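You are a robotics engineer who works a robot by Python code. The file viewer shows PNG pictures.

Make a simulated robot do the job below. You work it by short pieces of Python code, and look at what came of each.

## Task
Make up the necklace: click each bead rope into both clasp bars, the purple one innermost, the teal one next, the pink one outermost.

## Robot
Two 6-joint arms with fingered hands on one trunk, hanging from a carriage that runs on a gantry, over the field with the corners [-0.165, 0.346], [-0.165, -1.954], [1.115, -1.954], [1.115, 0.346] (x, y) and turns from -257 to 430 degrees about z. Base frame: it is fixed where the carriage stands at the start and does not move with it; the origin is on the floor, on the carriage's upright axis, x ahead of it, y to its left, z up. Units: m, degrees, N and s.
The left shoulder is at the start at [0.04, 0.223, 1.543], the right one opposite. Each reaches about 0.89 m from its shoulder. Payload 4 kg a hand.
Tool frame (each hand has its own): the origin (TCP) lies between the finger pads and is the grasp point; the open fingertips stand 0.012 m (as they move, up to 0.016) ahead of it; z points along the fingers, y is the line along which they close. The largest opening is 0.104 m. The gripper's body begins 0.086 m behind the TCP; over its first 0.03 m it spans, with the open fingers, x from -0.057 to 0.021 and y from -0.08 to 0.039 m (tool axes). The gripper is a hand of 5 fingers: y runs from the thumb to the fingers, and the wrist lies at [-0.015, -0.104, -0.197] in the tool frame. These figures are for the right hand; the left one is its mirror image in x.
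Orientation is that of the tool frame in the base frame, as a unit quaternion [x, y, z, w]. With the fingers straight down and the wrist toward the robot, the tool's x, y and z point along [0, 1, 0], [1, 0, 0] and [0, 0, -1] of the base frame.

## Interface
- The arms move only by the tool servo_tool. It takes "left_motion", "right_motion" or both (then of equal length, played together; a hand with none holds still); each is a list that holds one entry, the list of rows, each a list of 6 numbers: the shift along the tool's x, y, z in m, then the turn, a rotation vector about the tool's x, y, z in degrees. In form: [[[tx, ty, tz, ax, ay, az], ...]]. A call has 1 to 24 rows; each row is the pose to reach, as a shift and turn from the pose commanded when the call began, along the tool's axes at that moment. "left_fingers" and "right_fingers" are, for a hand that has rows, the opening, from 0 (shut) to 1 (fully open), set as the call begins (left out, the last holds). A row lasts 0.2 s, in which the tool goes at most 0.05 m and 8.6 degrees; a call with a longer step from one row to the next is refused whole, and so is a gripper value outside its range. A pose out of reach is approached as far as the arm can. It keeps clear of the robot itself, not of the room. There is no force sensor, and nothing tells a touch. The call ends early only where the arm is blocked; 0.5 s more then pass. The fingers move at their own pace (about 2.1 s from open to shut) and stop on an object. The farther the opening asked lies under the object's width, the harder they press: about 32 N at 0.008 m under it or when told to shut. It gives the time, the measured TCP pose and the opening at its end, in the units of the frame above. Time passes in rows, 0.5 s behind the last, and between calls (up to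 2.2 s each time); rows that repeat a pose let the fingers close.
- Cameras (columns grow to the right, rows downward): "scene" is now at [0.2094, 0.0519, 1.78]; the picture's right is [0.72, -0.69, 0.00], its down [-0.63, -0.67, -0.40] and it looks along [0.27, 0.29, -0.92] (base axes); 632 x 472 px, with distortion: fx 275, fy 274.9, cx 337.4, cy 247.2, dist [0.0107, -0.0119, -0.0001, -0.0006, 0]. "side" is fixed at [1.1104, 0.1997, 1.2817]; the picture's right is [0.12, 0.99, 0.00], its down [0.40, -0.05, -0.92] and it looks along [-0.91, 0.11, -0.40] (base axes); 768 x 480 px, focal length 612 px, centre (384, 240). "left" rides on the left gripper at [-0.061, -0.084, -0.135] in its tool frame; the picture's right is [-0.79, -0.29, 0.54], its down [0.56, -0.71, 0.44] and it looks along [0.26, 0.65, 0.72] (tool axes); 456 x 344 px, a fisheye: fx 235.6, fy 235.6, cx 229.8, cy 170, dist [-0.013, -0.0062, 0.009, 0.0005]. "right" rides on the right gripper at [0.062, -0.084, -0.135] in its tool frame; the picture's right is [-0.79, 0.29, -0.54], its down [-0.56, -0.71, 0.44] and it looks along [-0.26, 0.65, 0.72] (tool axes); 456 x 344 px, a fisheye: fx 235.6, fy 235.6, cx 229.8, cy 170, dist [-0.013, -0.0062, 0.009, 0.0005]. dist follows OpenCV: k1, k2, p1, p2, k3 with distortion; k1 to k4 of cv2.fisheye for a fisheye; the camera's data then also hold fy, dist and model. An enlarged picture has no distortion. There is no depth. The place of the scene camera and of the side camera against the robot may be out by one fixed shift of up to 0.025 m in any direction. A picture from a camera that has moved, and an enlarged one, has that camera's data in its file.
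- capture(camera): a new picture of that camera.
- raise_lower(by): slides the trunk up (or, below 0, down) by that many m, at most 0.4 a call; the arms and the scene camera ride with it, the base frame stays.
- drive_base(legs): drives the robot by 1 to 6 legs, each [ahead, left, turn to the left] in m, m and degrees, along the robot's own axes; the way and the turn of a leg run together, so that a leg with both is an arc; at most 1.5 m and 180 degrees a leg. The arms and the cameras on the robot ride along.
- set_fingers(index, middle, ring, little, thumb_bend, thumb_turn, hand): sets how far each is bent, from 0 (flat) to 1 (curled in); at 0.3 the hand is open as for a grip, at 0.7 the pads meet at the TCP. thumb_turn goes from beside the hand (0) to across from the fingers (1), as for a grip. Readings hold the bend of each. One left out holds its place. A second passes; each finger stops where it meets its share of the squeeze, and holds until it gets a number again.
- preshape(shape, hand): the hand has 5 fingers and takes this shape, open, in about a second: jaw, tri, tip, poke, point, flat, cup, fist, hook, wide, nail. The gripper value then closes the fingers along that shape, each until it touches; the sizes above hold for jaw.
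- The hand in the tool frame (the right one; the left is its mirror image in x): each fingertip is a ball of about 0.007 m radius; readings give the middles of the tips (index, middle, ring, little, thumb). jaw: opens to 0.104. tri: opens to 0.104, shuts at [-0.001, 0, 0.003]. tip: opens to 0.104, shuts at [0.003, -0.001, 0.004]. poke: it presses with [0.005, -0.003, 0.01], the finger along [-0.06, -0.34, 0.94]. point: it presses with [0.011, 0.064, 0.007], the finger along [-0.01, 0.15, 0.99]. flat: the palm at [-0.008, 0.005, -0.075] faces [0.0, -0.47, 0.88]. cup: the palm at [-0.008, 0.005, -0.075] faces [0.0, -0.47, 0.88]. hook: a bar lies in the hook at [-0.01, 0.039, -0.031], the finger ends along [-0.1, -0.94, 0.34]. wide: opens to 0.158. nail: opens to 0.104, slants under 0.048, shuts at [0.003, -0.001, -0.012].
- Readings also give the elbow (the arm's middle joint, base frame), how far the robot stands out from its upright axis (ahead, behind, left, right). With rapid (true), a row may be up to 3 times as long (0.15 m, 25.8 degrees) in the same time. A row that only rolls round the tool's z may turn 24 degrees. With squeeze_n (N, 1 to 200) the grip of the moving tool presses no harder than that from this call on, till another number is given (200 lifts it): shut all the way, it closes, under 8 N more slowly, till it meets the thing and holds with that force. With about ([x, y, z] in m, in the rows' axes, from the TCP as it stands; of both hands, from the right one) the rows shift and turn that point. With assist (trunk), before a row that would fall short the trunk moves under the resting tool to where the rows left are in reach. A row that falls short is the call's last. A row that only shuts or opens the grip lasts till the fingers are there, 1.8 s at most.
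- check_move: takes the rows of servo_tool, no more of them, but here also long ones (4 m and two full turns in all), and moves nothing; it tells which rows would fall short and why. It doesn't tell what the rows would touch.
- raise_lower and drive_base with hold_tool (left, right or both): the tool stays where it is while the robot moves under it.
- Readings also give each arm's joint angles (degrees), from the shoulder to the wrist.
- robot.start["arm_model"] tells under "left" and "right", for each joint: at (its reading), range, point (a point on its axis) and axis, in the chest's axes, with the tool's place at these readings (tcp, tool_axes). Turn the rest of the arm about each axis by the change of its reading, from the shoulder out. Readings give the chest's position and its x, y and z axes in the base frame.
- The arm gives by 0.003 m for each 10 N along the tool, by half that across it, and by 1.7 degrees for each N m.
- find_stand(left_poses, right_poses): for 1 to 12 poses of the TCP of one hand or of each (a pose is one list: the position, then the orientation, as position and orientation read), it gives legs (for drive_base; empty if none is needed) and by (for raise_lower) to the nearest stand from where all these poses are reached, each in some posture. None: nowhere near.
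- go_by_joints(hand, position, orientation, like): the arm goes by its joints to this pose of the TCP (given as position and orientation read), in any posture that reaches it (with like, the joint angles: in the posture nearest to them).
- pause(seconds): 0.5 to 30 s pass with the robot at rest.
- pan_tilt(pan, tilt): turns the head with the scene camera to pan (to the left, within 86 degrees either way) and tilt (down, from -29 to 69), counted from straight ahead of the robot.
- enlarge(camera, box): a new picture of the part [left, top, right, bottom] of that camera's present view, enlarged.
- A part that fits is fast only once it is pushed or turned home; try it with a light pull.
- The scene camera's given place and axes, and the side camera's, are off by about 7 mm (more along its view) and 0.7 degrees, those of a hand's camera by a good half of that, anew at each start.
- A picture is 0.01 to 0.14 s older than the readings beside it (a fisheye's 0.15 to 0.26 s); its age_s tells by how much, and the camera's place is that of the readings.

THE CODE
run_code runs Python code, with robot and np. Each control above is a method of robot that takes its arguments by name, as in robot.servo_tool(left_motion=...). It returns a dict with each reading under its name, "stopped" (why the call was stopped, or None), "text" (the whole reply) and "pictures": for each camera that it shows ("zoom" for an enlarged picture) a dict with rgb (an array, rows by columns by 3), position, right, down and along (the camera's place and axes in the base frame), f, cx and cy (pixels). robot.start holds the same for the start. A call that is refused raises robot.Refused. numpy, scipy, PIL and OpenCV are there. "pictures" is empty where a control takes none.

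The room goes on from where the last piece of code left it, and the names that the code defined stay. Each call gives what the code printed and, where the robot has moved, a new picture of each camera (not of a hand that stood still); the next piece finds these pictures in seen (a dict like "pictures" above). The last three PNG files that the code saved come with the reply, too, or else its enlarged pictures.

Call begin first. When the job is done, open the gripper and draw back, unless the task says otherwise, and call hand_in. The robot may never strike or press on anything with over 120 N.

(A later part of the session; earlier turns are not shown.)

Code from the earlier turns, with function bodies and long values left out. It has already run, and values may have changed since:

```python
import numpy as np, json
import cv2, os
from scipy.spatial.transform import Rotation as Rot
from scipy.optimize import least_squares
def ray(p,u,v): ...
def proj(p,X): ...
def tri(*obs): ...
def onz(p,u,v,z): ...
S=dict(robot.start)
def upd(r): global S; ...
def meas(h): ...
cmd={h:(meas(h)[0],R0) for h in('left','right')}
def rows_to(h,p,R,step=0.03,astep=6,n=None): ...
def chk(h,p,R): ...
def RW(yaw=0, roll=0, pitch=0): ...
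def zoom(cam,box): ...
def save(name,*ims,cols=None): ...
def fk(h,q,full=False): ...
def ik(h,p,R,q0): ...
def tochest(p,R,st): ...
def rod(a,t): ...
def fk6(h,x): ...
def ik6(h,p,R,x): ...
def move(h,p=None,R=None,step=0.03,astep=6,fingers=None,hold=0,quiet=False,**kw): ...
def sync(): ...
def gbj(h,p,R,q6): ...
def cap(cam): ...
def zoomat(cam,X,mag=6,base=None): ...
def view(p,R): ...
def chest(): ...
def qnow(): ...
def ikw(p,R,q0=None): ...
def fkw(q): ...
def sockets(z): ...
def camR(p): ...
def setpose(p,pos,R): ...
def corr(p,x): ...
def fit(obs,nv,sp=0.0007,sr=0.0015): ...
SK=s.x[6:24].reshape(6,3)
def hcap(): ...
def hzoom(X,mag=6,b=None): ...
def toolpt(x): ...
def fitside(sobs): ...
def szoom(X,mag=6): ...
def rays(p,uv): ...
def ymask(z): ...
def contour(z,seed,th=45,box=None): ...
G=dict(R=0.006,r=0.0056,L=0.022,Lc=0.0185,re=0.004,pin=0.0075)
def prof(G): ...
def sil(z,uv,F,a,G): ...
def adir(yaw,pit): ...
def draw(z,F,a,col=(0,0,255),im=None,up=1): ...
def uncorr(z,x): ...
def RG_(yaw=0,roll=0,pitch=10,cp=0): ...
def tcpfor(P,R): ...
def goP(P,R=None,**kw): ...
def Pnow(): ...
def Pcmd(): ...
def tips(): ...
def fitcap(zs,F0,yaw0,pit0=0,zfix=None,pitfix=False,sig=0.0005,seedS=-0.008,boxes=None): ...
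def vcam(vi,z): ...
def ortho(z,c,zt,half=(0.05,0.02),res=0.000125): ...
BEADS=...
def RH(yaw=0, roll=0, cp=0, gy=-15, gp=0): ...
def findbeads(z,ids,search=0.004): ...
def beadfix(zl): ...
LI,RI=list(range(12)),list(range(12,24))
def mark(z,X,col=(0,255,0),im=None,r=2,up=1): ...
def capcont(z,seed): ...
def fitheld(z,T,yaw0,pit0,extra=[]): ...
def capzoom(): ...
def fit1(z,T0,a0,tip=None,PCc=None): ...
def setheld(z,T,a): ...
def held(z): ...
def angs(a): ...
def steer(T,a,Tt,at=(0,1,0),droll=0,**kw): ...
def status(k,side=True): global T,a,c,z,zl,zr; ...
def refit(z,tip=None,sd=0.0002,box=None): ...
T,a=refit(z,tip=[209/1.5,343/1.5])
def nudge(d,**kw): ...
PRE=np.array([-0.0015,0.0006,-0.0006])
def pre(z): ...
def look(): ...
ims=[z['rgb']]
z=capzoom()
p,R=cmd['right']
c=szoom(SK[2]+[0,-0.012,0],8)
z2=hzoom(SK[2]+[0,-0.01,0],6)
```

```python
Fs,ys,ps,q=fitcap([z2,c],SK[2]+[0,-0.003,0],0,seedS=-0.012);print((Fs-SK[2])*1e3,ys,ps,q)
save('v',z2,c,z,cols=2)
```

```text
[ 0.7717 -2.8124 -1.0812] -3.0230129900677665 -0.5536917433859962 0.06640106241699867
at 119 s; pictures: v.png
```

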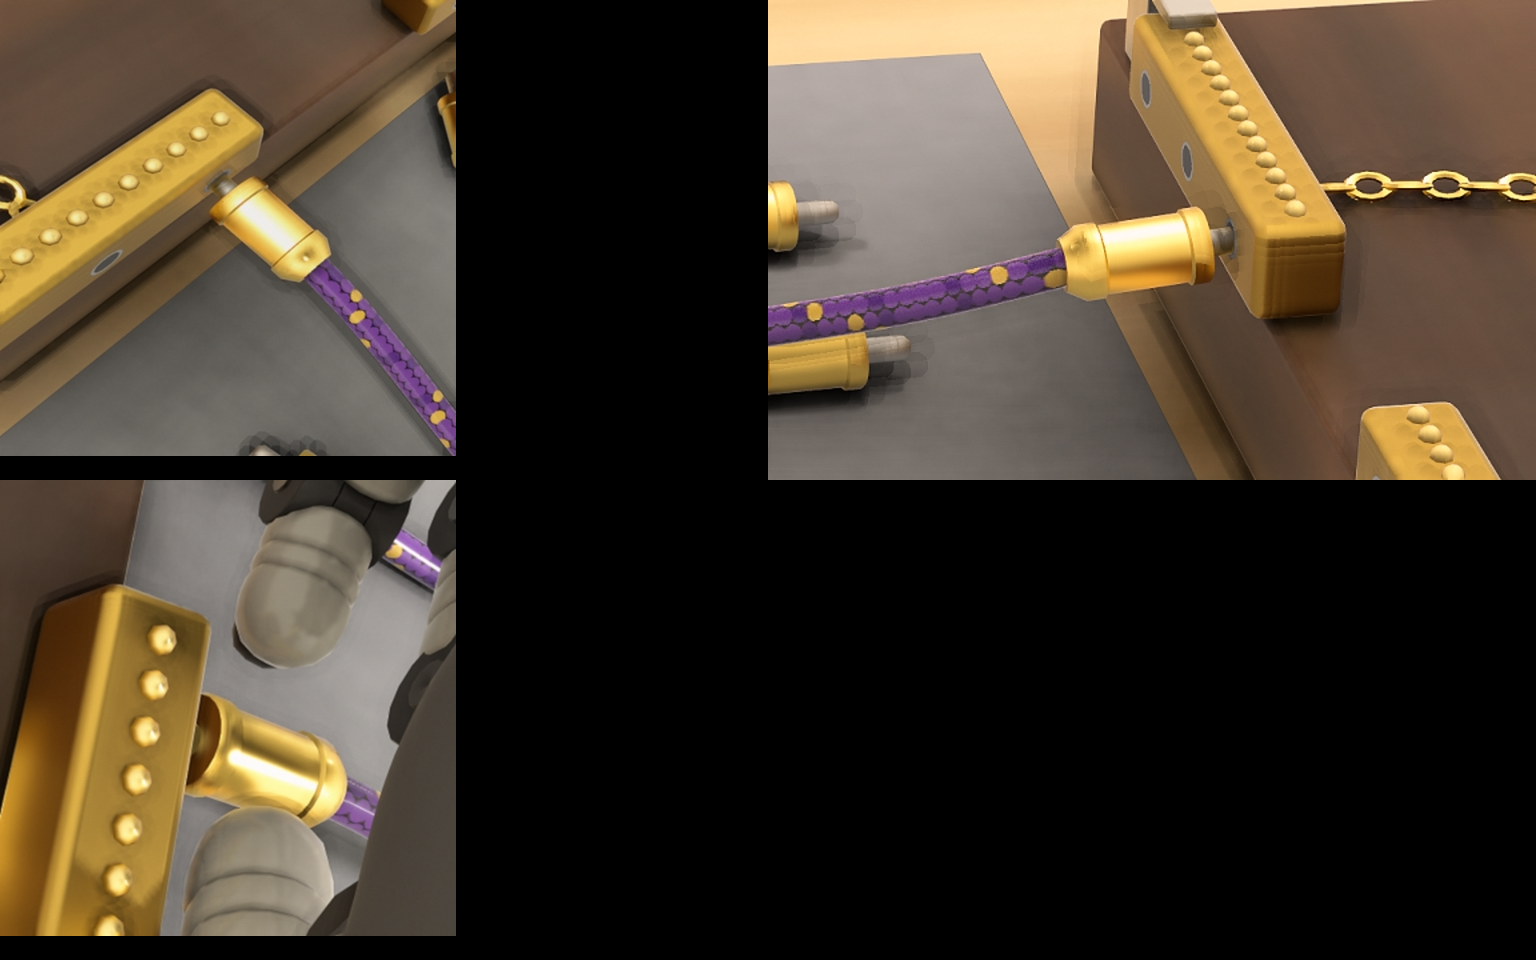

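```python
def sockfix(z,ks):
    ob=[]
    for u,w,ar in sockets(z):
        pr=proj(z,SK);d=np.linalg.norm(pr-[u,w],axis=1);k=d.argmin()
        if k in ks and d[k]<25: ob.append((k,u,w))
    return ob
print(sockfix(c,[0,1]),proj(c,SK[:3]));print(sockfix(z2,[0,1]),proj(z2,SK[:3]))
z2f=beadfix([(pre(z2),LI[3:])])[0](pre(z2))
Xr,e=tri((z2f,318,268),(c,295,266));print((Xr-SK[2])*1e3,e*1e3)
ar=(SK[2]-Xr);print(np.linalg.norm(ar),angs(ar/np.linalg.norm(ar)));ar/=np.linalg.norm(ar)
Fs=Xr+G['L']*ar
save('v',draw(z2f,Fs,ar,up=2),draw(c,Fs,ar))
```

```text
[(np.int64(0), np.float64(377.5), np.float64(88.80536912751678)), (np.int64(1), np.float64(418.6755162241888), np.float64(161.02949852507373))] [[376.6751  88.1305]
 [417.9283 160.9192]
 [461.9491 237.9648]]
[(np.int64(1), np.float64(106.36769759450172), np.float64(262.0034364261168))] [[-25.1808 368.6108]
 [108.0695 269.2546]
 [218.655  186.4748]]
beads 9 shift [ 0.91 -1.5  -0.01] [-0.03 -0.03 -0.01] rms mm 0.05
[ -0.0964 -25.9279  -2.8046] [0.3982 0.3982]
0.026079301083428916 [-0.2  6.2]
at 119 s; pictures: v.png
```

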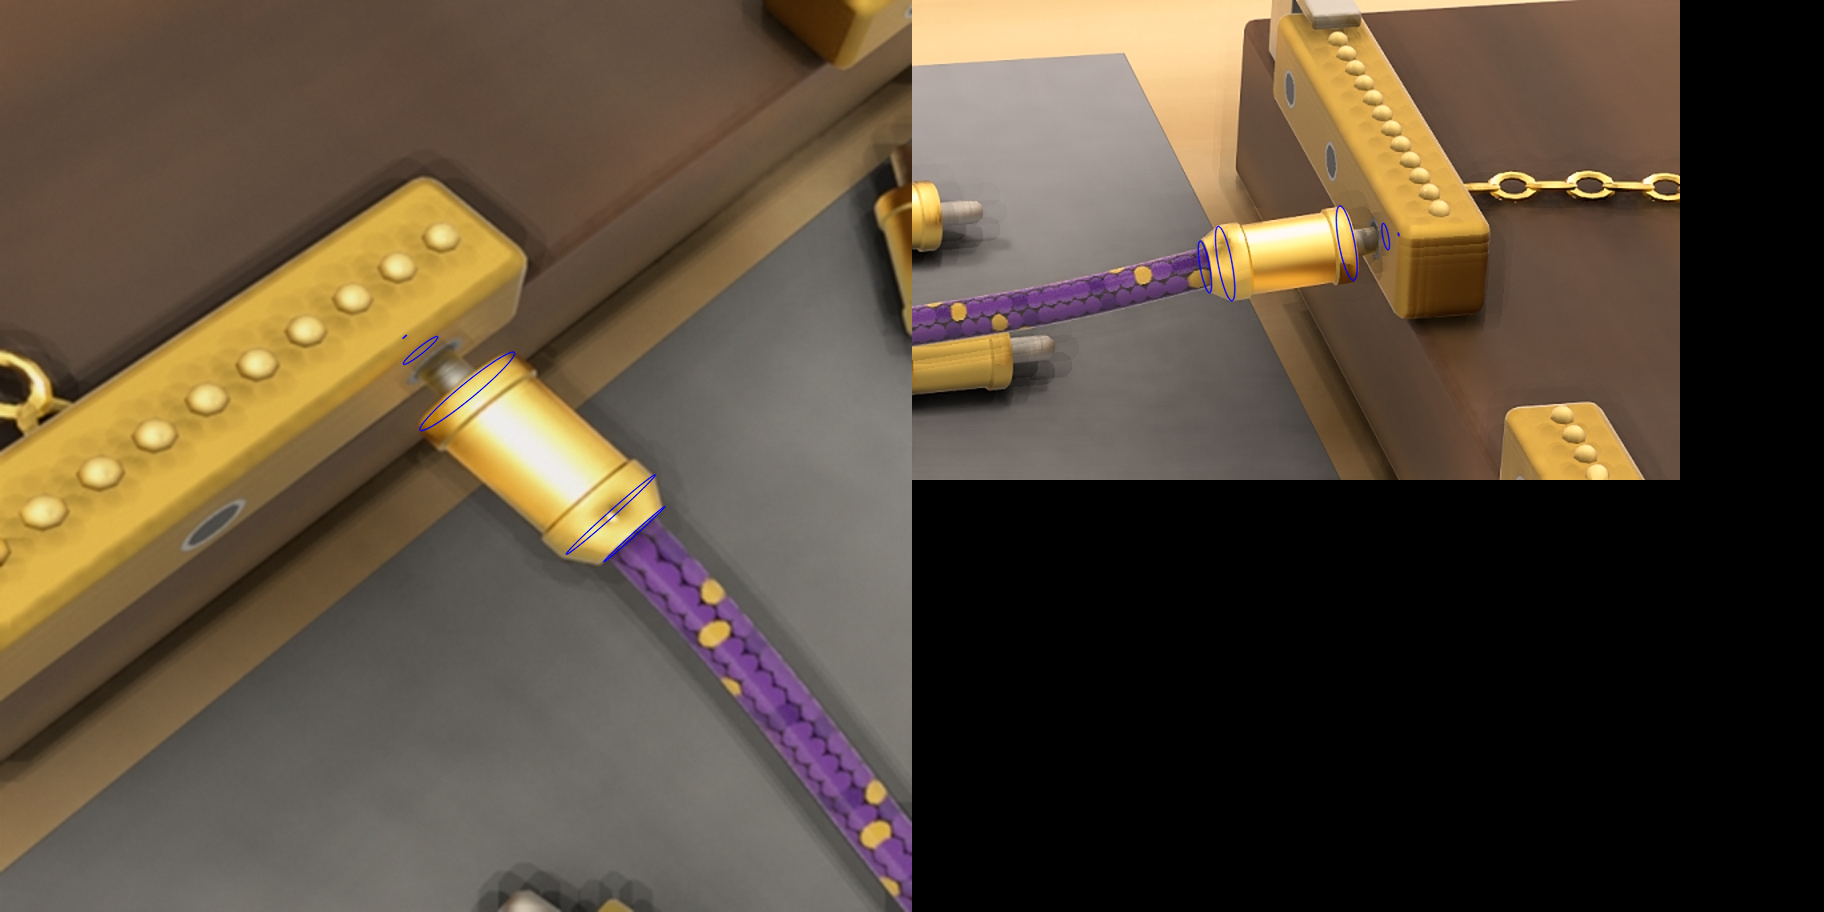

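```python
PC=np.array([0.004,-0.002,-0.0115])
def look():
    b=hcap()
    zl=pre(hzoom(BEADS[LI].mean(0),3,b));zr=pre(hzoom(BEADS[RI].mean(0),4,b))
    z=pre(capzoom())
    fx,ob=beadfix([(zl,LI),(zr,RI)])
    return fx(z),fx(zl),fx(zr),ob
def beadfix(zl):
    ob0=[(z,i,uv) for z,ids in zl for i,uv in findbeads(z,ids)]
    def ap(z,x): return setpose(z,z['position']+x[:3],Rot.from_rotvec(x[3:])*camR(z))
    best=None
    for sl in(0,1,-1):
      for sr in(0,1,-1):
        ob=[(z,i+(sl if i<12 else sr),uv) for z,i,uv in ob0 if (i+(sl if i<12 else sr))//12==i//12]
        zz={id(z):z for z,_,_ in ob};gr=[(z,np.array([i for q,i,_ in ob if q is z]),np.array([uv for q,_,uv in ob if q is z])) for z in zz.values()]
        def f(x):
            r=[((proj(ap(z,x),BEADS[ii])-uv)/z['f']*np.linalg.norm(BEADS[ii]-z['position'],axis=1)[:,None]/0.00025).ravel() for z,ii,uv in gr]
            return np.concatenate(r+[x[:3]/0.0012,x[3:]/0.002])
        s=least_squares(f,np.zeros(6),x_scale=1e-3,loss='soft_l1')
        cost=s.cost+1.0*(len(ob0)-len(ob))
        if best is None or cost<best[0]: best=(cost,s,ob)
    _,s,ob=best
    print('beads',len(ob),'shift',(s.x[:3]*1e3).round(2),np.degrees(s.x[3:]).round(2),'rms mm',(np.sqrt(np.mean(s.fun[:-6]**2))*.25).round(2))
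    return (lambda z: ap(z,s.x)),ob
P=Fs-0.014*ar
R=RH(0,-12,cp=5,gy=-17,gp=-4)
goP(P+R.apply([0,0,-0.03]),R,step=0.015,fingers=0.19)
goP(P+R.apply([0,0,-0.010]),R,step=0.005,hold=1)
z,zl,zr,ob=look();T,a=held(z)
print('model pinch vs wanted',(T-0.018*a-P-R.apply([0,0,-0.010]))*1e3,angs(a))
save('v',draw(z,Fs,ar,up=1.5))
```

```text
right at [0.4809 0.3781 0.9033] err mm [-1.5 -2.6 -1. ] rot err [-0.09  0.14  0.04] w 0.0201
right at [0.4783 0.3807 0.8839] err mm [ 0.1 -0.3 -0.8] rot err [-0.01  0.04  0.12] w 0.0201
beads 24 shift [ 0.37 -0.8   1.99] [-0.02  0.01 -0.03] rms mm 0.06
model pinch vs wanted [0.2021 1.9006 1.091 ] [1.7 7.2]
at 122 s; pictures: scene, right, side, v.png
```

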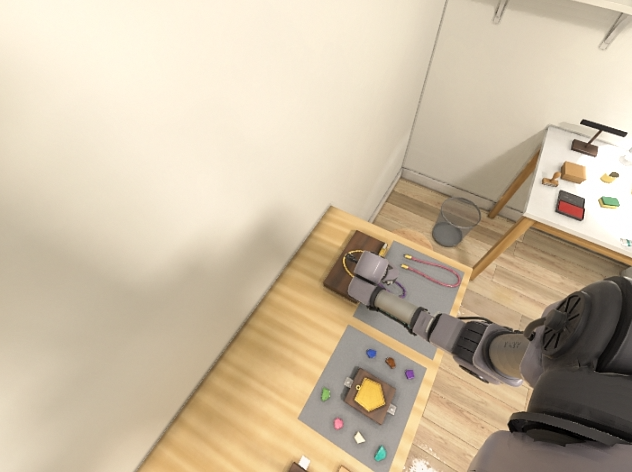

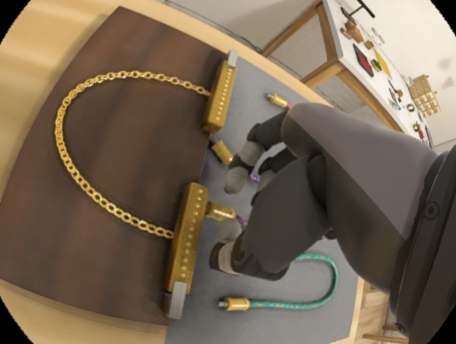

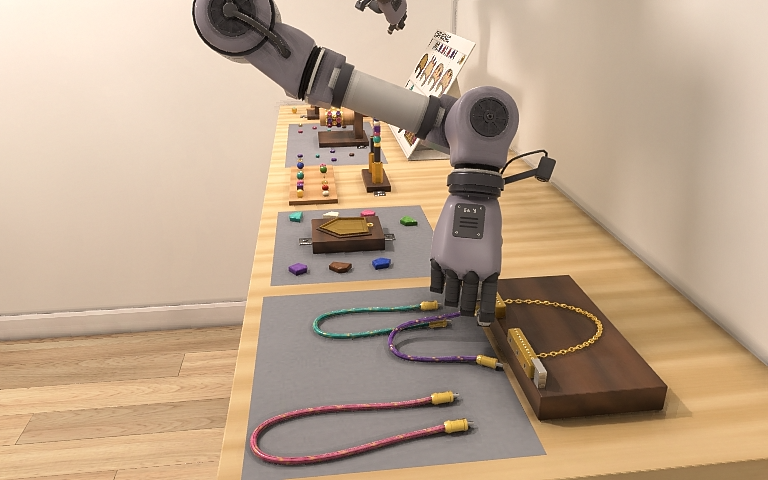

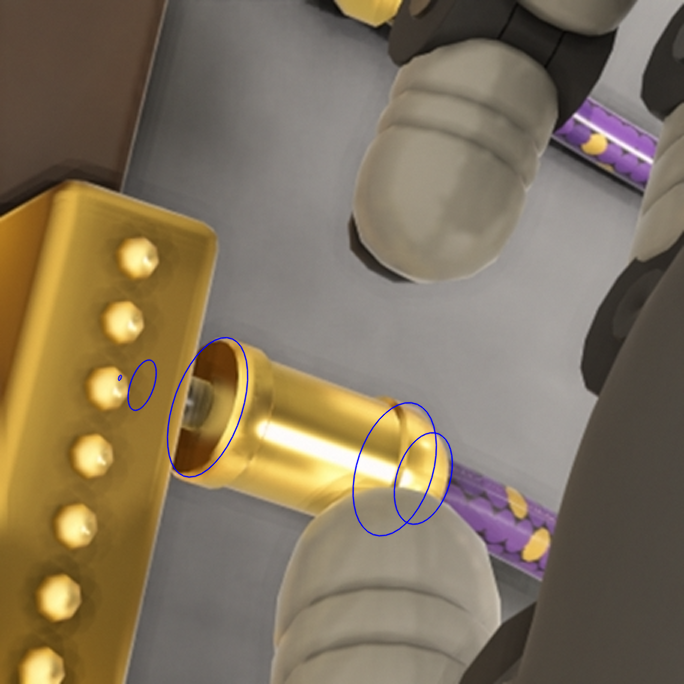

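```python
goP(P+[0,-0.001,-0.001],R,step=0.004,hold=1)
z,zl,zr,ob=look();T,a=held(z);print('model pinch vs wanted',(T-0.018*a-P)*1e3);i0=draw(z,Fs,ar)
move('right',fingers=0,hold=4,squeeze_n=8)
z,zl,zr,ob=look();i1=draw(z,Fs,ar)
print(S['right_fingertips'])
save('v',i0,i1)
```

```text
right at [0.4761 0.3792 0.874 ] err mm [-0.  -0.9  0. ] rot err [-0.02  0.04  0.03] w 0.0201
beads 24 shift [-0.41 -0.02 -0.71] [0.  0.1 0.1] rms mm 0.05
model pinch vs wanted [-0.1634  0.0839 -2.5215]
right at [0.4763 0.379  0.8741] err mm [ 0.2 -1.1  0.1] rot err [-0.02  0.04  0.03] w 0.0055
beads 24 shift [-0.65 -0.12 -0.37] [0.   0.09 0.15] rms mm 0.05
[[0.0069, 0.0075, -0.0115], [-0.0099, -0.0034, -0.0573], [-0.0277, -0.0049, -0.0644], [-0.0426, -0.008, -0.0688], [0.0001, -0.0136, -0.0129]]
at 125 s; pictures: scene, right, side, v.png
```

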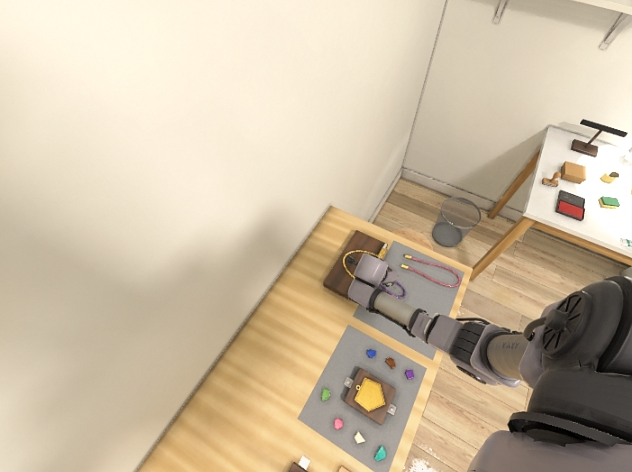

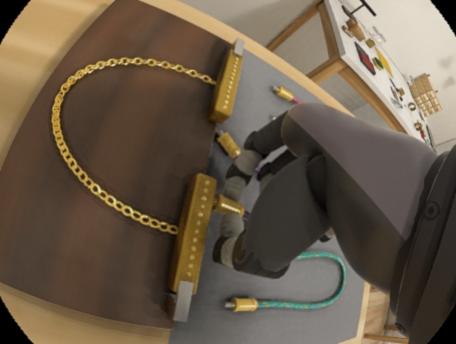

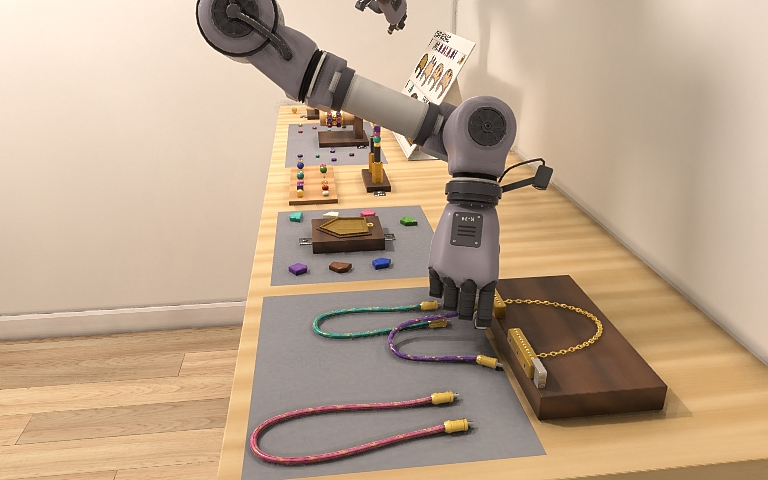

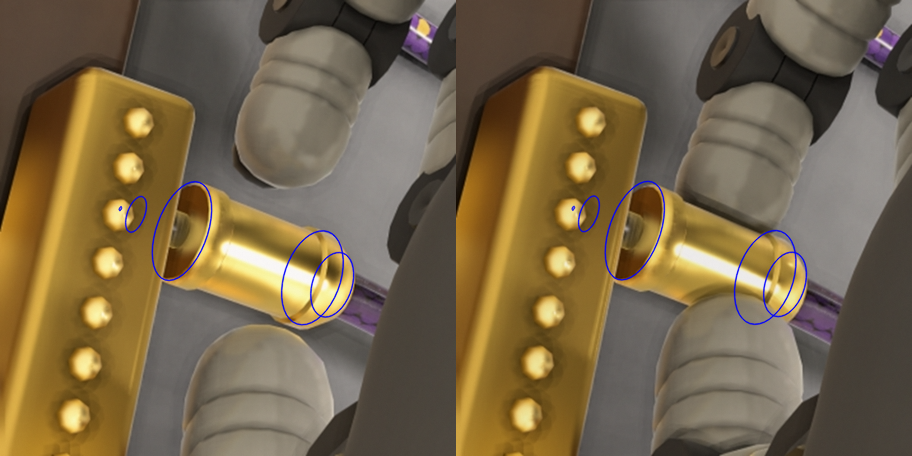

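```python
move('right',fingers=0.16,hold=2)
nudge([-0.3,0,2.0])
move('right',fingers=0,hold=4,squeeze_n=12)
z,zl,zr,ob=look();T,a=held(z);print('model pinch vs wanted',(T-0.018*a-P)*1e3);i0=draw(z,Fs,ar)
steer(SK[2],ar,SK[2],step=0.002,astep=2,hold=1)
z,zl,zr,ob=look();i1=draw(z,Fs,ar);i1=draw(z,SK[2]-[0,0.0043,0],np.array([0,1.,0]),(255,0,0),i1)
save('v',i0,i1)
```

```text
right at [0.4761 0.3791 0.874 ] err mm [-0. -1.  0.] rot err [-0.02  0.04  0.03] w 0.0172
right at [0.4772 0.3803 0.8759] err mm [ 1.4  0.2 -0.1] rot err [-0.02  0.04  0.03] w 0.0172
right at [0.4774 0.3802 0.8761] err mm [1.6 0.1 0.1] rot err [-0.02  0.04  0.03] w 0.0061
beads 24 shift [ 0.05 -0.35 -0.14] [-0.01  0.11  0.19] rms mm 0.06
model pinch vs wanted [-0.3158 -0.087  -0.1682]
right at [0.4762 0.3777 0.878 ] err mm [ 0.3 -1.2 -0.5] rot err [ 0.14 -0.01 -0.13] w 0.0056
beads 24 shift [-0.95  0.01 -0.41] [0.   0.28 0.27] rms mm 0.07
at 131 s; pictures: scene, right, side, v.png
```

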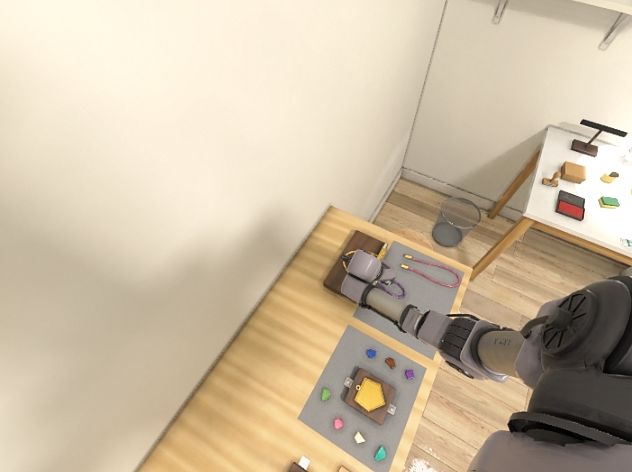

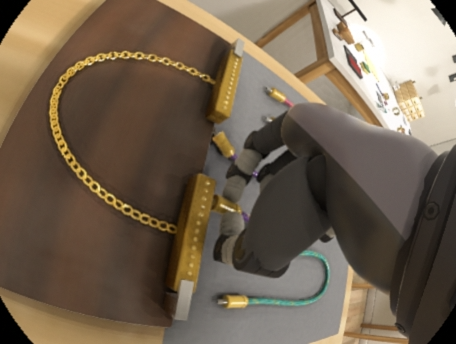

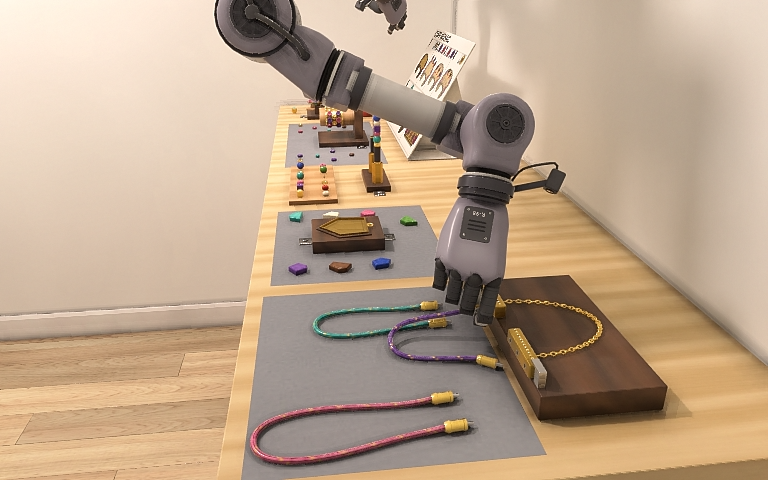

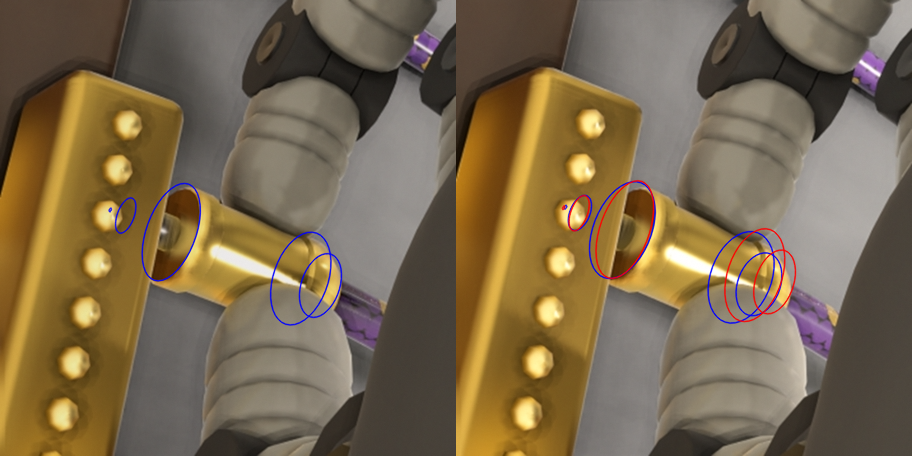

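```python
Y=np.array([0,1.,0])
ims=[]
for d in([0.7,3,0],[0,3,0],[0,3,0]):
    nudge(d);z,zl,zr,ob=look();T,a=held(z);print((T-SK[2])*1e3,S['right_fingertips'][0],S['right_fingertips'][4])
    ims.append(draw(z,SK[2]-[0,0.0043,0],Y,(255,0,0)))
save('v',*ims)
```

```text
right at [0.4773 0.3792 0.8775] err mm [ 0.7 -2.7 -1. ] rot err [ 0.14  0.14 -0.39] w 0.004
beads 24 shift [-0.39  0.23 -1.11] [0.01 0.08 0.08] rms mm 0.05
[-0.4991  0.6308  0.615 ] [0.0071, 0.0079, -0.012] [-0.0015, -0.0109, -0.0126]
right at [0.4778 0.3806 0.8786] err mm [ 1.2 -4.3  0.1] rot err [ 0.05  0.07 -0.38] w 0.0044
beads 24 shift [ 0.55 -0.09 -0.84] [0.01 0.15 0.22] rms mm 0.08
[0.3479 1.8255 0.2695] [0.0073, 0.0074, -0.0118] [-0.0023, -0.0107, -0.0144]
right at [0.4782 0.3833 0.879 ] err mm [ 1.6 -4.6  0.5] rot err [ 0.05  0.07 -0.38] w 0.0038
beads 24 shift [-0.51 -0.23  0.26] [-0.01  0.01  0.15] rms mm 0.06
[-0.1793  5.4424  0.6113] [0.0073, 0.0074, -0.0118] [-0.0027, -0.0104, -0.013]
at 135 s; pictures: scene, right, side, v.png
```

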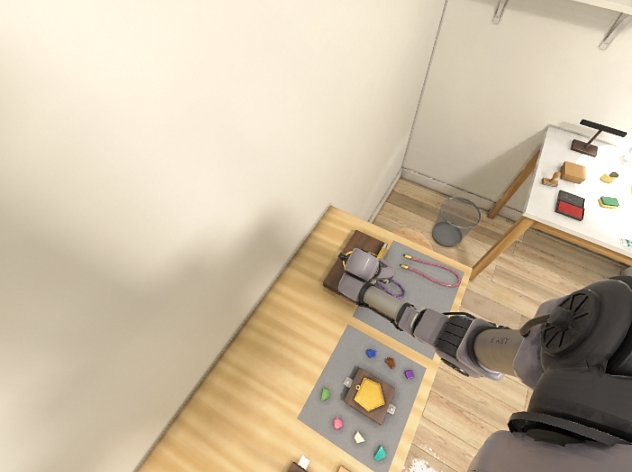

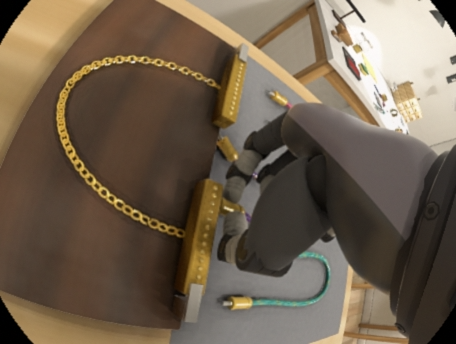

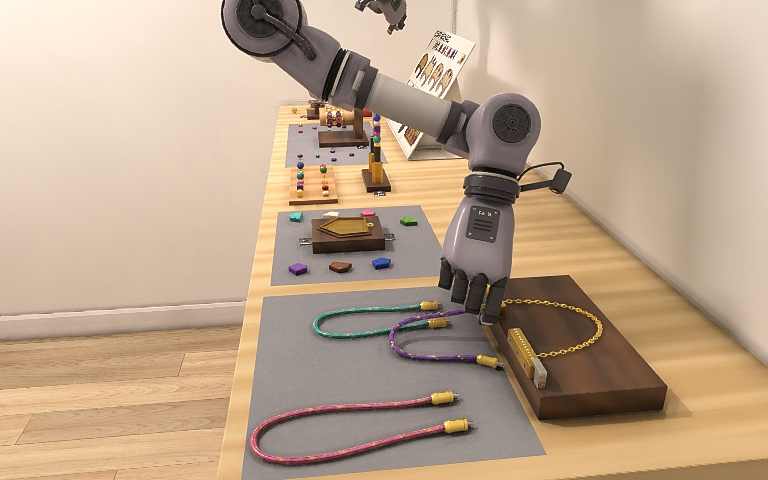

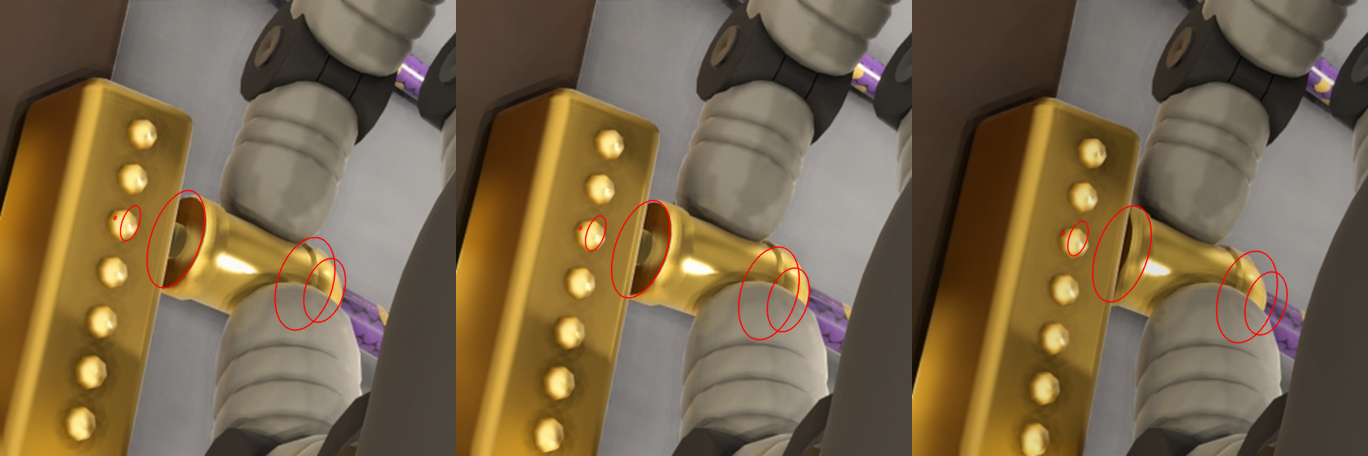

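```python
ims=[]
for d in([0,2.5,0],[0,2.5,0]):
    nudge(d);z,zl,zr,ob=look();T,a=held(z);print((T-SK[2])*1e3,S['right_fingertips'][0],S['right_fingertips'][4])
    ims.append(draw(z,SK[2],Y,(255,0,0),up=1.5))
save('v',*ims,zl)
```

```text
right at [0.4772 0.3857 0.8774] err mm [ 0.6 -4.7 -1.1] rot err [ 0.05  0.07 -0.38] w 0.0045
beads 24 shift [ 0.77 -0.75  0.6 ] [-0.02  0.02  0.1 ] rms mm 0.07
[0.0994 6.5565 0.0044] [0.0073, 0.0074, -0.0118] [-0.0009, -0.0113, -0.013]
right at [0.4769 0.3862 0.8782] err mm [ 0.3 -6.7 -0.3] rot err [-0.28 -0.03 -0.18] w 0.0041
beads 24 shift [ 0.05  1.12 -0.78] [0.02 0.02 0.16] rms mm 0.07
[ 0.271   7.5869 -0.0424] [0.0073, 0.0074, -0.0118] [-0.0016, -0.0116, -0.0128]
at 137 s; pictures: scene, side
```

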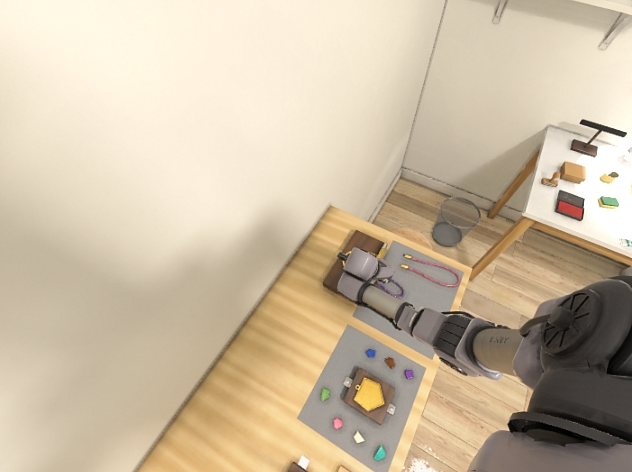

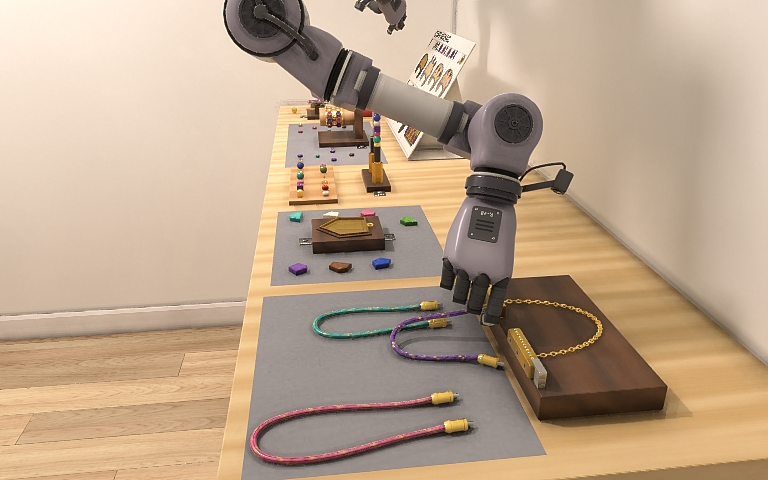

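View /workdir/runs/start0/v.png

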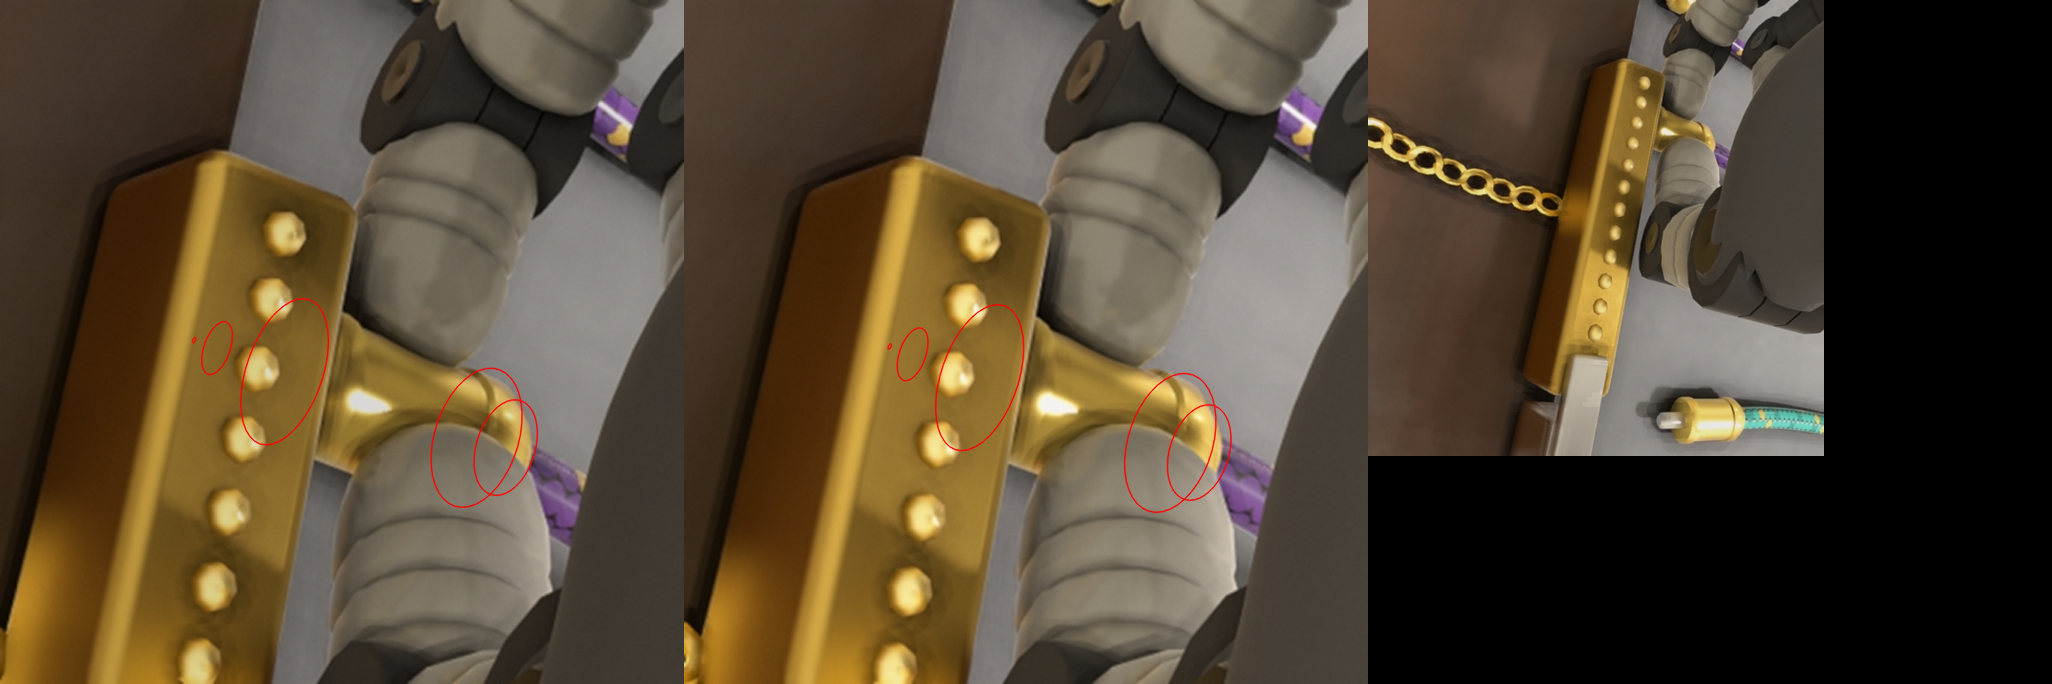

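```python
ims=[]
for d in([0,-6,0],[0,-3,0],[0,-2,0]):
    nudge(d);z,zl,zr,ob=look();T,a=held(z);print((T-SK[2])*1e3,S['right_fingertips'][0],S['right_fingertips'][4])
    ims.append(draw(z,SK[2],Y,(255,0,0)))
nudge([0,3,0])
def release(w=0.19,up=0.025):
    move('right',fingers=w,hold=3)
    p,R=cmd['right'];move('right',p+R.apply([0,0,-up])+[0,-0.005,0],step=0.006)
release()
move('right',[0.54,0.29,0.96],RW(yaw=0),step=0.02,hold=1)
c=szoom(SK[2]+[0,-0.012,0],8)
save('v',*ims,cols=3);save('w',draw(c,SK[2],Y),hzoom([0.535,0.385,0.858],5))
```

```text
right at [0.4769 0.3848 0.878 ] err mm [ 0.3 -2.1 -0.5] rot err [ 0.13 -0.01 -0.22] w 0.004
beads 24 shift [ 0.86  0.5  -0.89] [0.02 0.05 0.15] rms mm 0.06
[-0.1933  6.8698  0.9903] [0.0073, 0.0074, -0.0118] [-0.0008, -0.0118, -0.0133]
right at [0.4767 0.3837 0.8788] err mm [ 0.1 -0.2  0.3] rot err [ 0.21 -0.1  -0.13] w 0.0041
beads 24 shift [ 1.09 -0.81 -0.41] [-0.01  0.09  0.03] rms mm 0.08
[-0.5383  5.1902  1.1352] [0.0073, 0.0074, -0.0118] [0.001, -0.012, -0.013]
right at [0.4768 0.3839 0.879 ] err mm [0.2 2.  0.5] rot err [ 0.21 -0.1  -0.13] w 0.0044
beads 24 shift [ 0.43 -0.39 -0.31] [-0.    0.02  0.01] rms mm 0.05
[-0.7342  4.2696  1.154 ] [0.0073, 0.0074, -0.0118] [0.0014, -0.0118, -0.0116]
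right at [0.4767 0.384  0.8789] err mm [ 0.1 -0.9  0.4] rot err [ 0.13 -0.01 -0.22] w 0.0044
right at [0.4769 0.3841 0.8787] err mm [ 0.3 -0.8  0.2] rot err [ 0.13 -0.01 -0.22] w 0.0205
right at [0.4815 0.3814 0.902 ] err mm [-0.3 -0.8 -0.9] rot err [ 0.13 -0.01 -0.22] w 0.0205
right at [0.5395 0.2895 0.9593] err mm [-0.5 -0.5 -0.7] rot err [0.08 0.08 0.16] w 0.0205
at 148 s; pictures: scene, right, side, v.png, w.png
```

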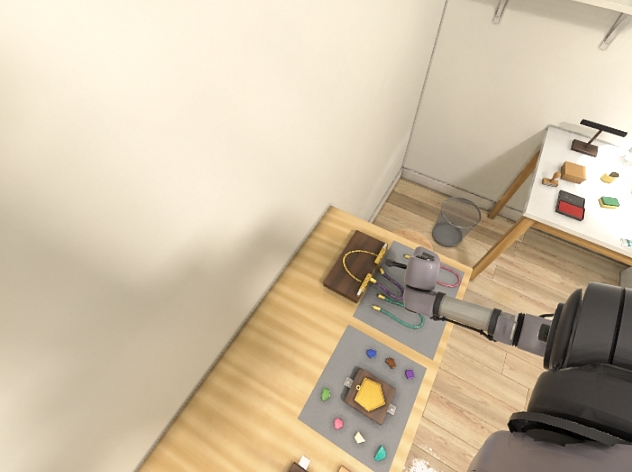

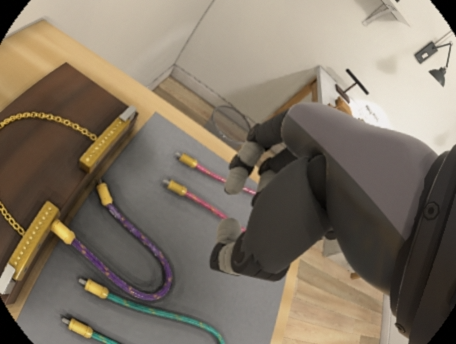

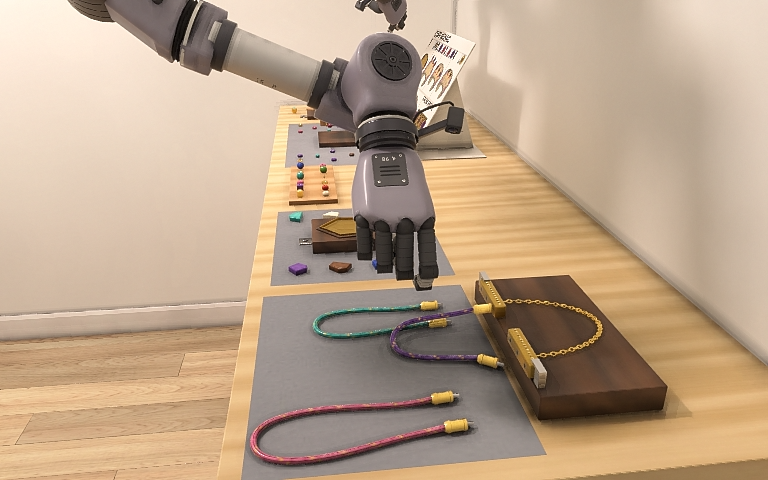

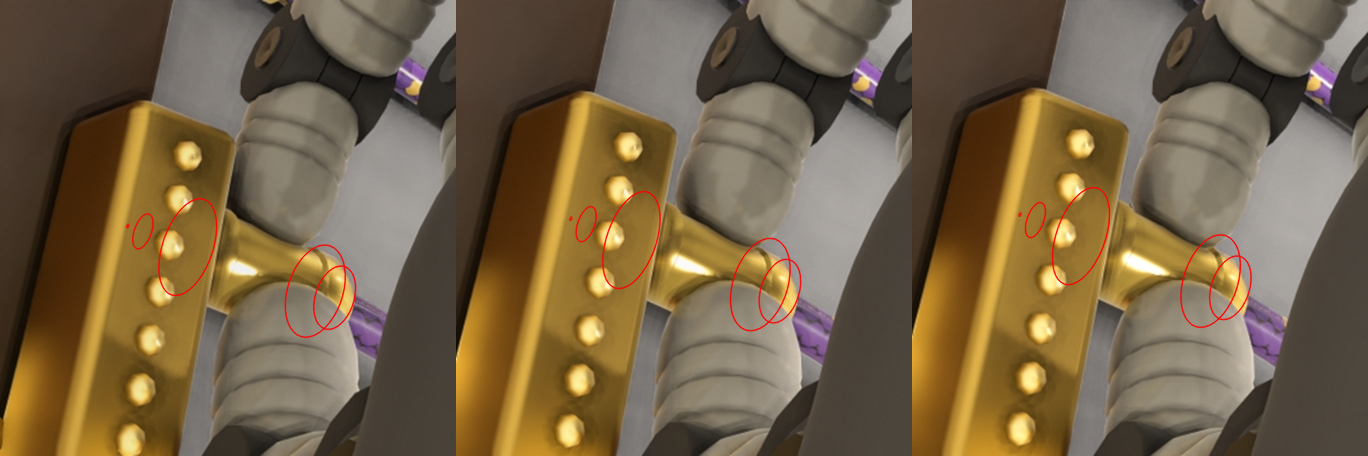

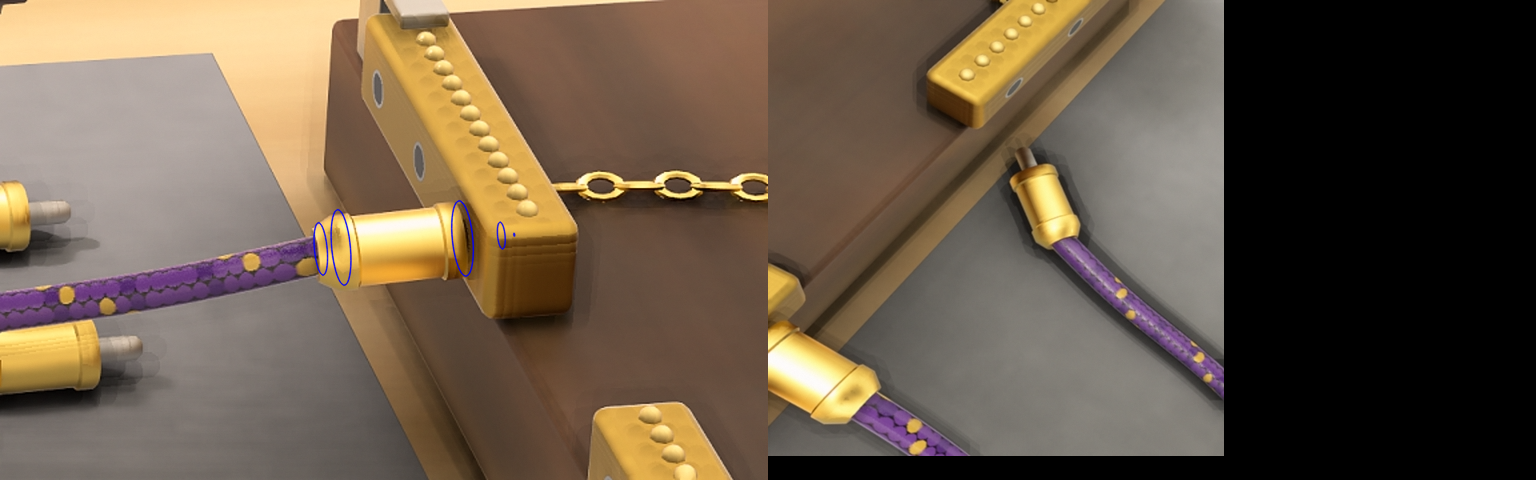

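```python
def topmap(z,zt=0.8565,x0=0.33,x1=0.69,y0=0.11,y1=0.43,res=0.0004):
    xs=np.arange(x0,x1,res);ys=np.arange(y1,y0,-res);X,Yy=np.meshgrid(xs,ys)
    Pt=np.c_[X.ravel(),Yy.ravel(),np.full(X.size,zt)]
    uv=proj(z,Pt).astype(np.float32)
    im=cv2.remap(z['rgb'],uv[:,0].reshape(X.shape),uv[:,1].reshape(X.shape),cv2.INTER_CUBIC)
    ov=im.copy()
    for x in np.arange(0.34,x1,0.02):
        u=int(round((x-x0)/res));cv2.line(ov,(u,0),(u,im.shape[0]),(255,255,255),1);cv2.putText(im,'%.2f'%x,(u-14,im.shape[0]-5),0,0.38,(0,0,255),1,cv2.LINE_AA)
    for y in np.arange(0.12,y1,0.02):
        v=int(round((y1-y)/res));cv2.line(ov,(0,v),(im.shape[1],v),(255,255,255),1);cv2.putText(im,'%.2f'%y,(2,v+4),0,0.38,(0,0,255),1,cv2.LINE_AA)
    return cv2.addWeighted(im,0.8,ov,0.2,0)
OV=([0.60,0.20,1.01],RW(yaw=5,roll=-25))
def overview():
    move('right',*OV,step=0.025,hold=1,quiet=True)
    b=hcap();zz=hzoom([0.515,0.30,0.857],2,b);return topmap(zz),b
m,b=overview();save('v',m)
```

```text
STOPPED None
clock: 149.2
left_position: [-0.7491, 0.4025, 1.1486]
left_orientation: [0.148, 0.744, -0.314, -0.571]
left_width: 0.1041
left_shape: jaw
left_bend: [0.3, 0.3, 0.3, 0.3, 0.3, 0.98]
left_fingertips: [[-0.0111, 0.0583, 0.003], [0.0097, 0.0589, 0.0038], [0.0311, 0.0586, -0.0007], [0.055, 0.055, -0.0181], [0.0002, -0.059, 0.0016]]
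left_joint angles: [-60.3, 101.9, 0.0, 90.9, -159.6, 60.5, -153.1]
left_elbow: [-0.5464, 0.2837, 1.5565]
right_position: [0.5841, 0.2214, 0.9947]
right_orientation: [0.675, 0.719, -0.12, -0.109]
right_width: 0.0205
right_shape: nail
right_bend: [0.72, 0.93, 0.95, 0.96, 0.5, 1.0]
right_fingertips: [[0.0076, 0.0159, -0.0117], [-0.0093, -0.0029, -0.0483], [-0.0256, -0.0074, -0.0549], [-0.0419, -0.0098, -0.0617], [0.0011, -0.0183, -0.0126]]
right_joint angles: [-66.1, 72.4, 0.0, 105.4, 20.5, -41.6, 130.7]
right_elbow: [0.542, 0.0176, 1.4752]
right hand out of reach, approached as far as the arm can: row 4 (row 4: joint 1 at its end (1 is at the shoulder); short by 0.007 m and 1.0 degrees)
right joints allow a turn about the tool's z of: [110.0, 0.0]
trunk travel left (down, up): [-0.796, 0.004]
robot x, y, heading: [-0.0042, 0.1132, 84.6]
stands out: [0.323, 0.113, 0.806, 0.642]
chest position: [-0.002, 0.1158, 1.5444]
chest axes: [[0.0965, 0.9953, 0.0001], [-0.9953, 0.0965, 0.0], [0.0, -0.0001, 1.0]]
head pan, tilt: [-55.1, 59.9]
Traceback (most recent call last):
  File "code52", line 17, in <module>
    m,b=overview();save('v',m)
        ~~~~~~~~^^
  File "code52", line 15, in overview
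    move('right',*OV,step=0.025,hold=1,quiet=True)
    ~~~~^^^^^^^^^^^^^^^^^^^^^^^^^^^^^^^^^^^^^^^^^^
  File "code7", line 17, in move
    print('STOPPED',r['stopped']); print(r['text']); cmd[h]=meas(h); raise RuntimeError('stopped')
                                                                     ^^^^^^^^^^^^^^^^^^^^^^^^^^^^^
RuntimeError: stopped
at 149 s; pictures: scene, right, side
```

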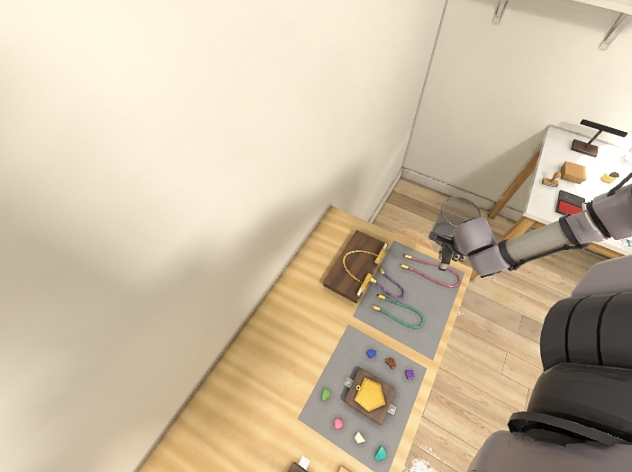

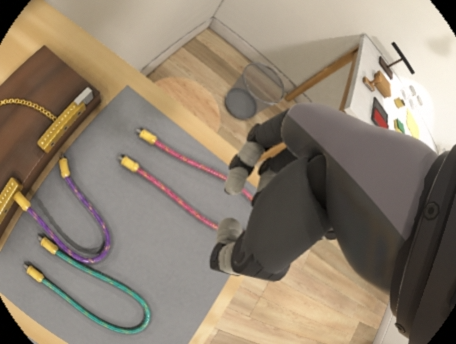

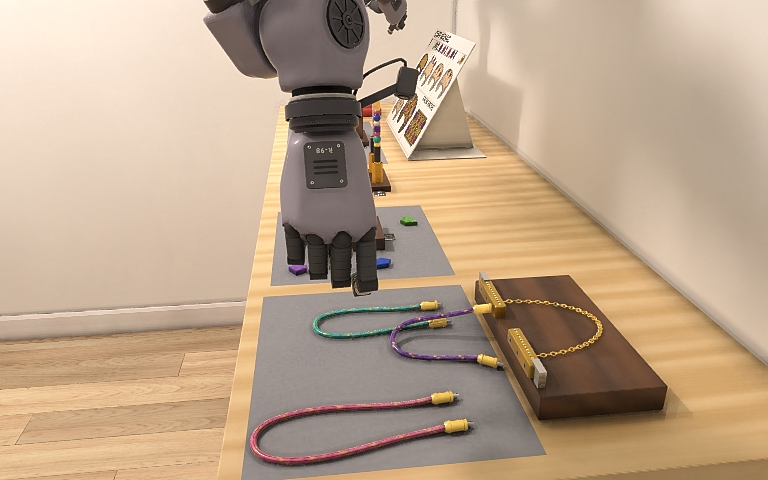

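```python
_move=move
def move(h,p=None,R=None,**kw):
    if h=='right' and (p is not None or R is not None):
        p_=cmd[h][0] if p is None else np.array(p,float);R_=cmd[h][1] if R is None else R
        p0,Rc=cmd[h];rv=(Rc.inv()*R_).as_rotvec();q=qnow()
        for t in np.linspace(0.2,1,5):
            q,e,m=ikw(p0+t*(p_-p0),Rc*Rot.from_rotvec(rv*t),q)
            if e>2e-3 or m<1.5 or abs(q[4])<10: raise RuntimeError('not sent: reach %s %s %s'%(t,q.round(),m))
    return _move(h,p,R,**kw)
OV=([0.63,0.25,0.99],RW(yaw=15,roll=-10))
m,b=overview();save('v',m);print(qnow())
```

```text
[-53.   61.6  97.8  13.3 -43.9 110.1]
at 150 s; pictures: scene, right, side, v.png
```

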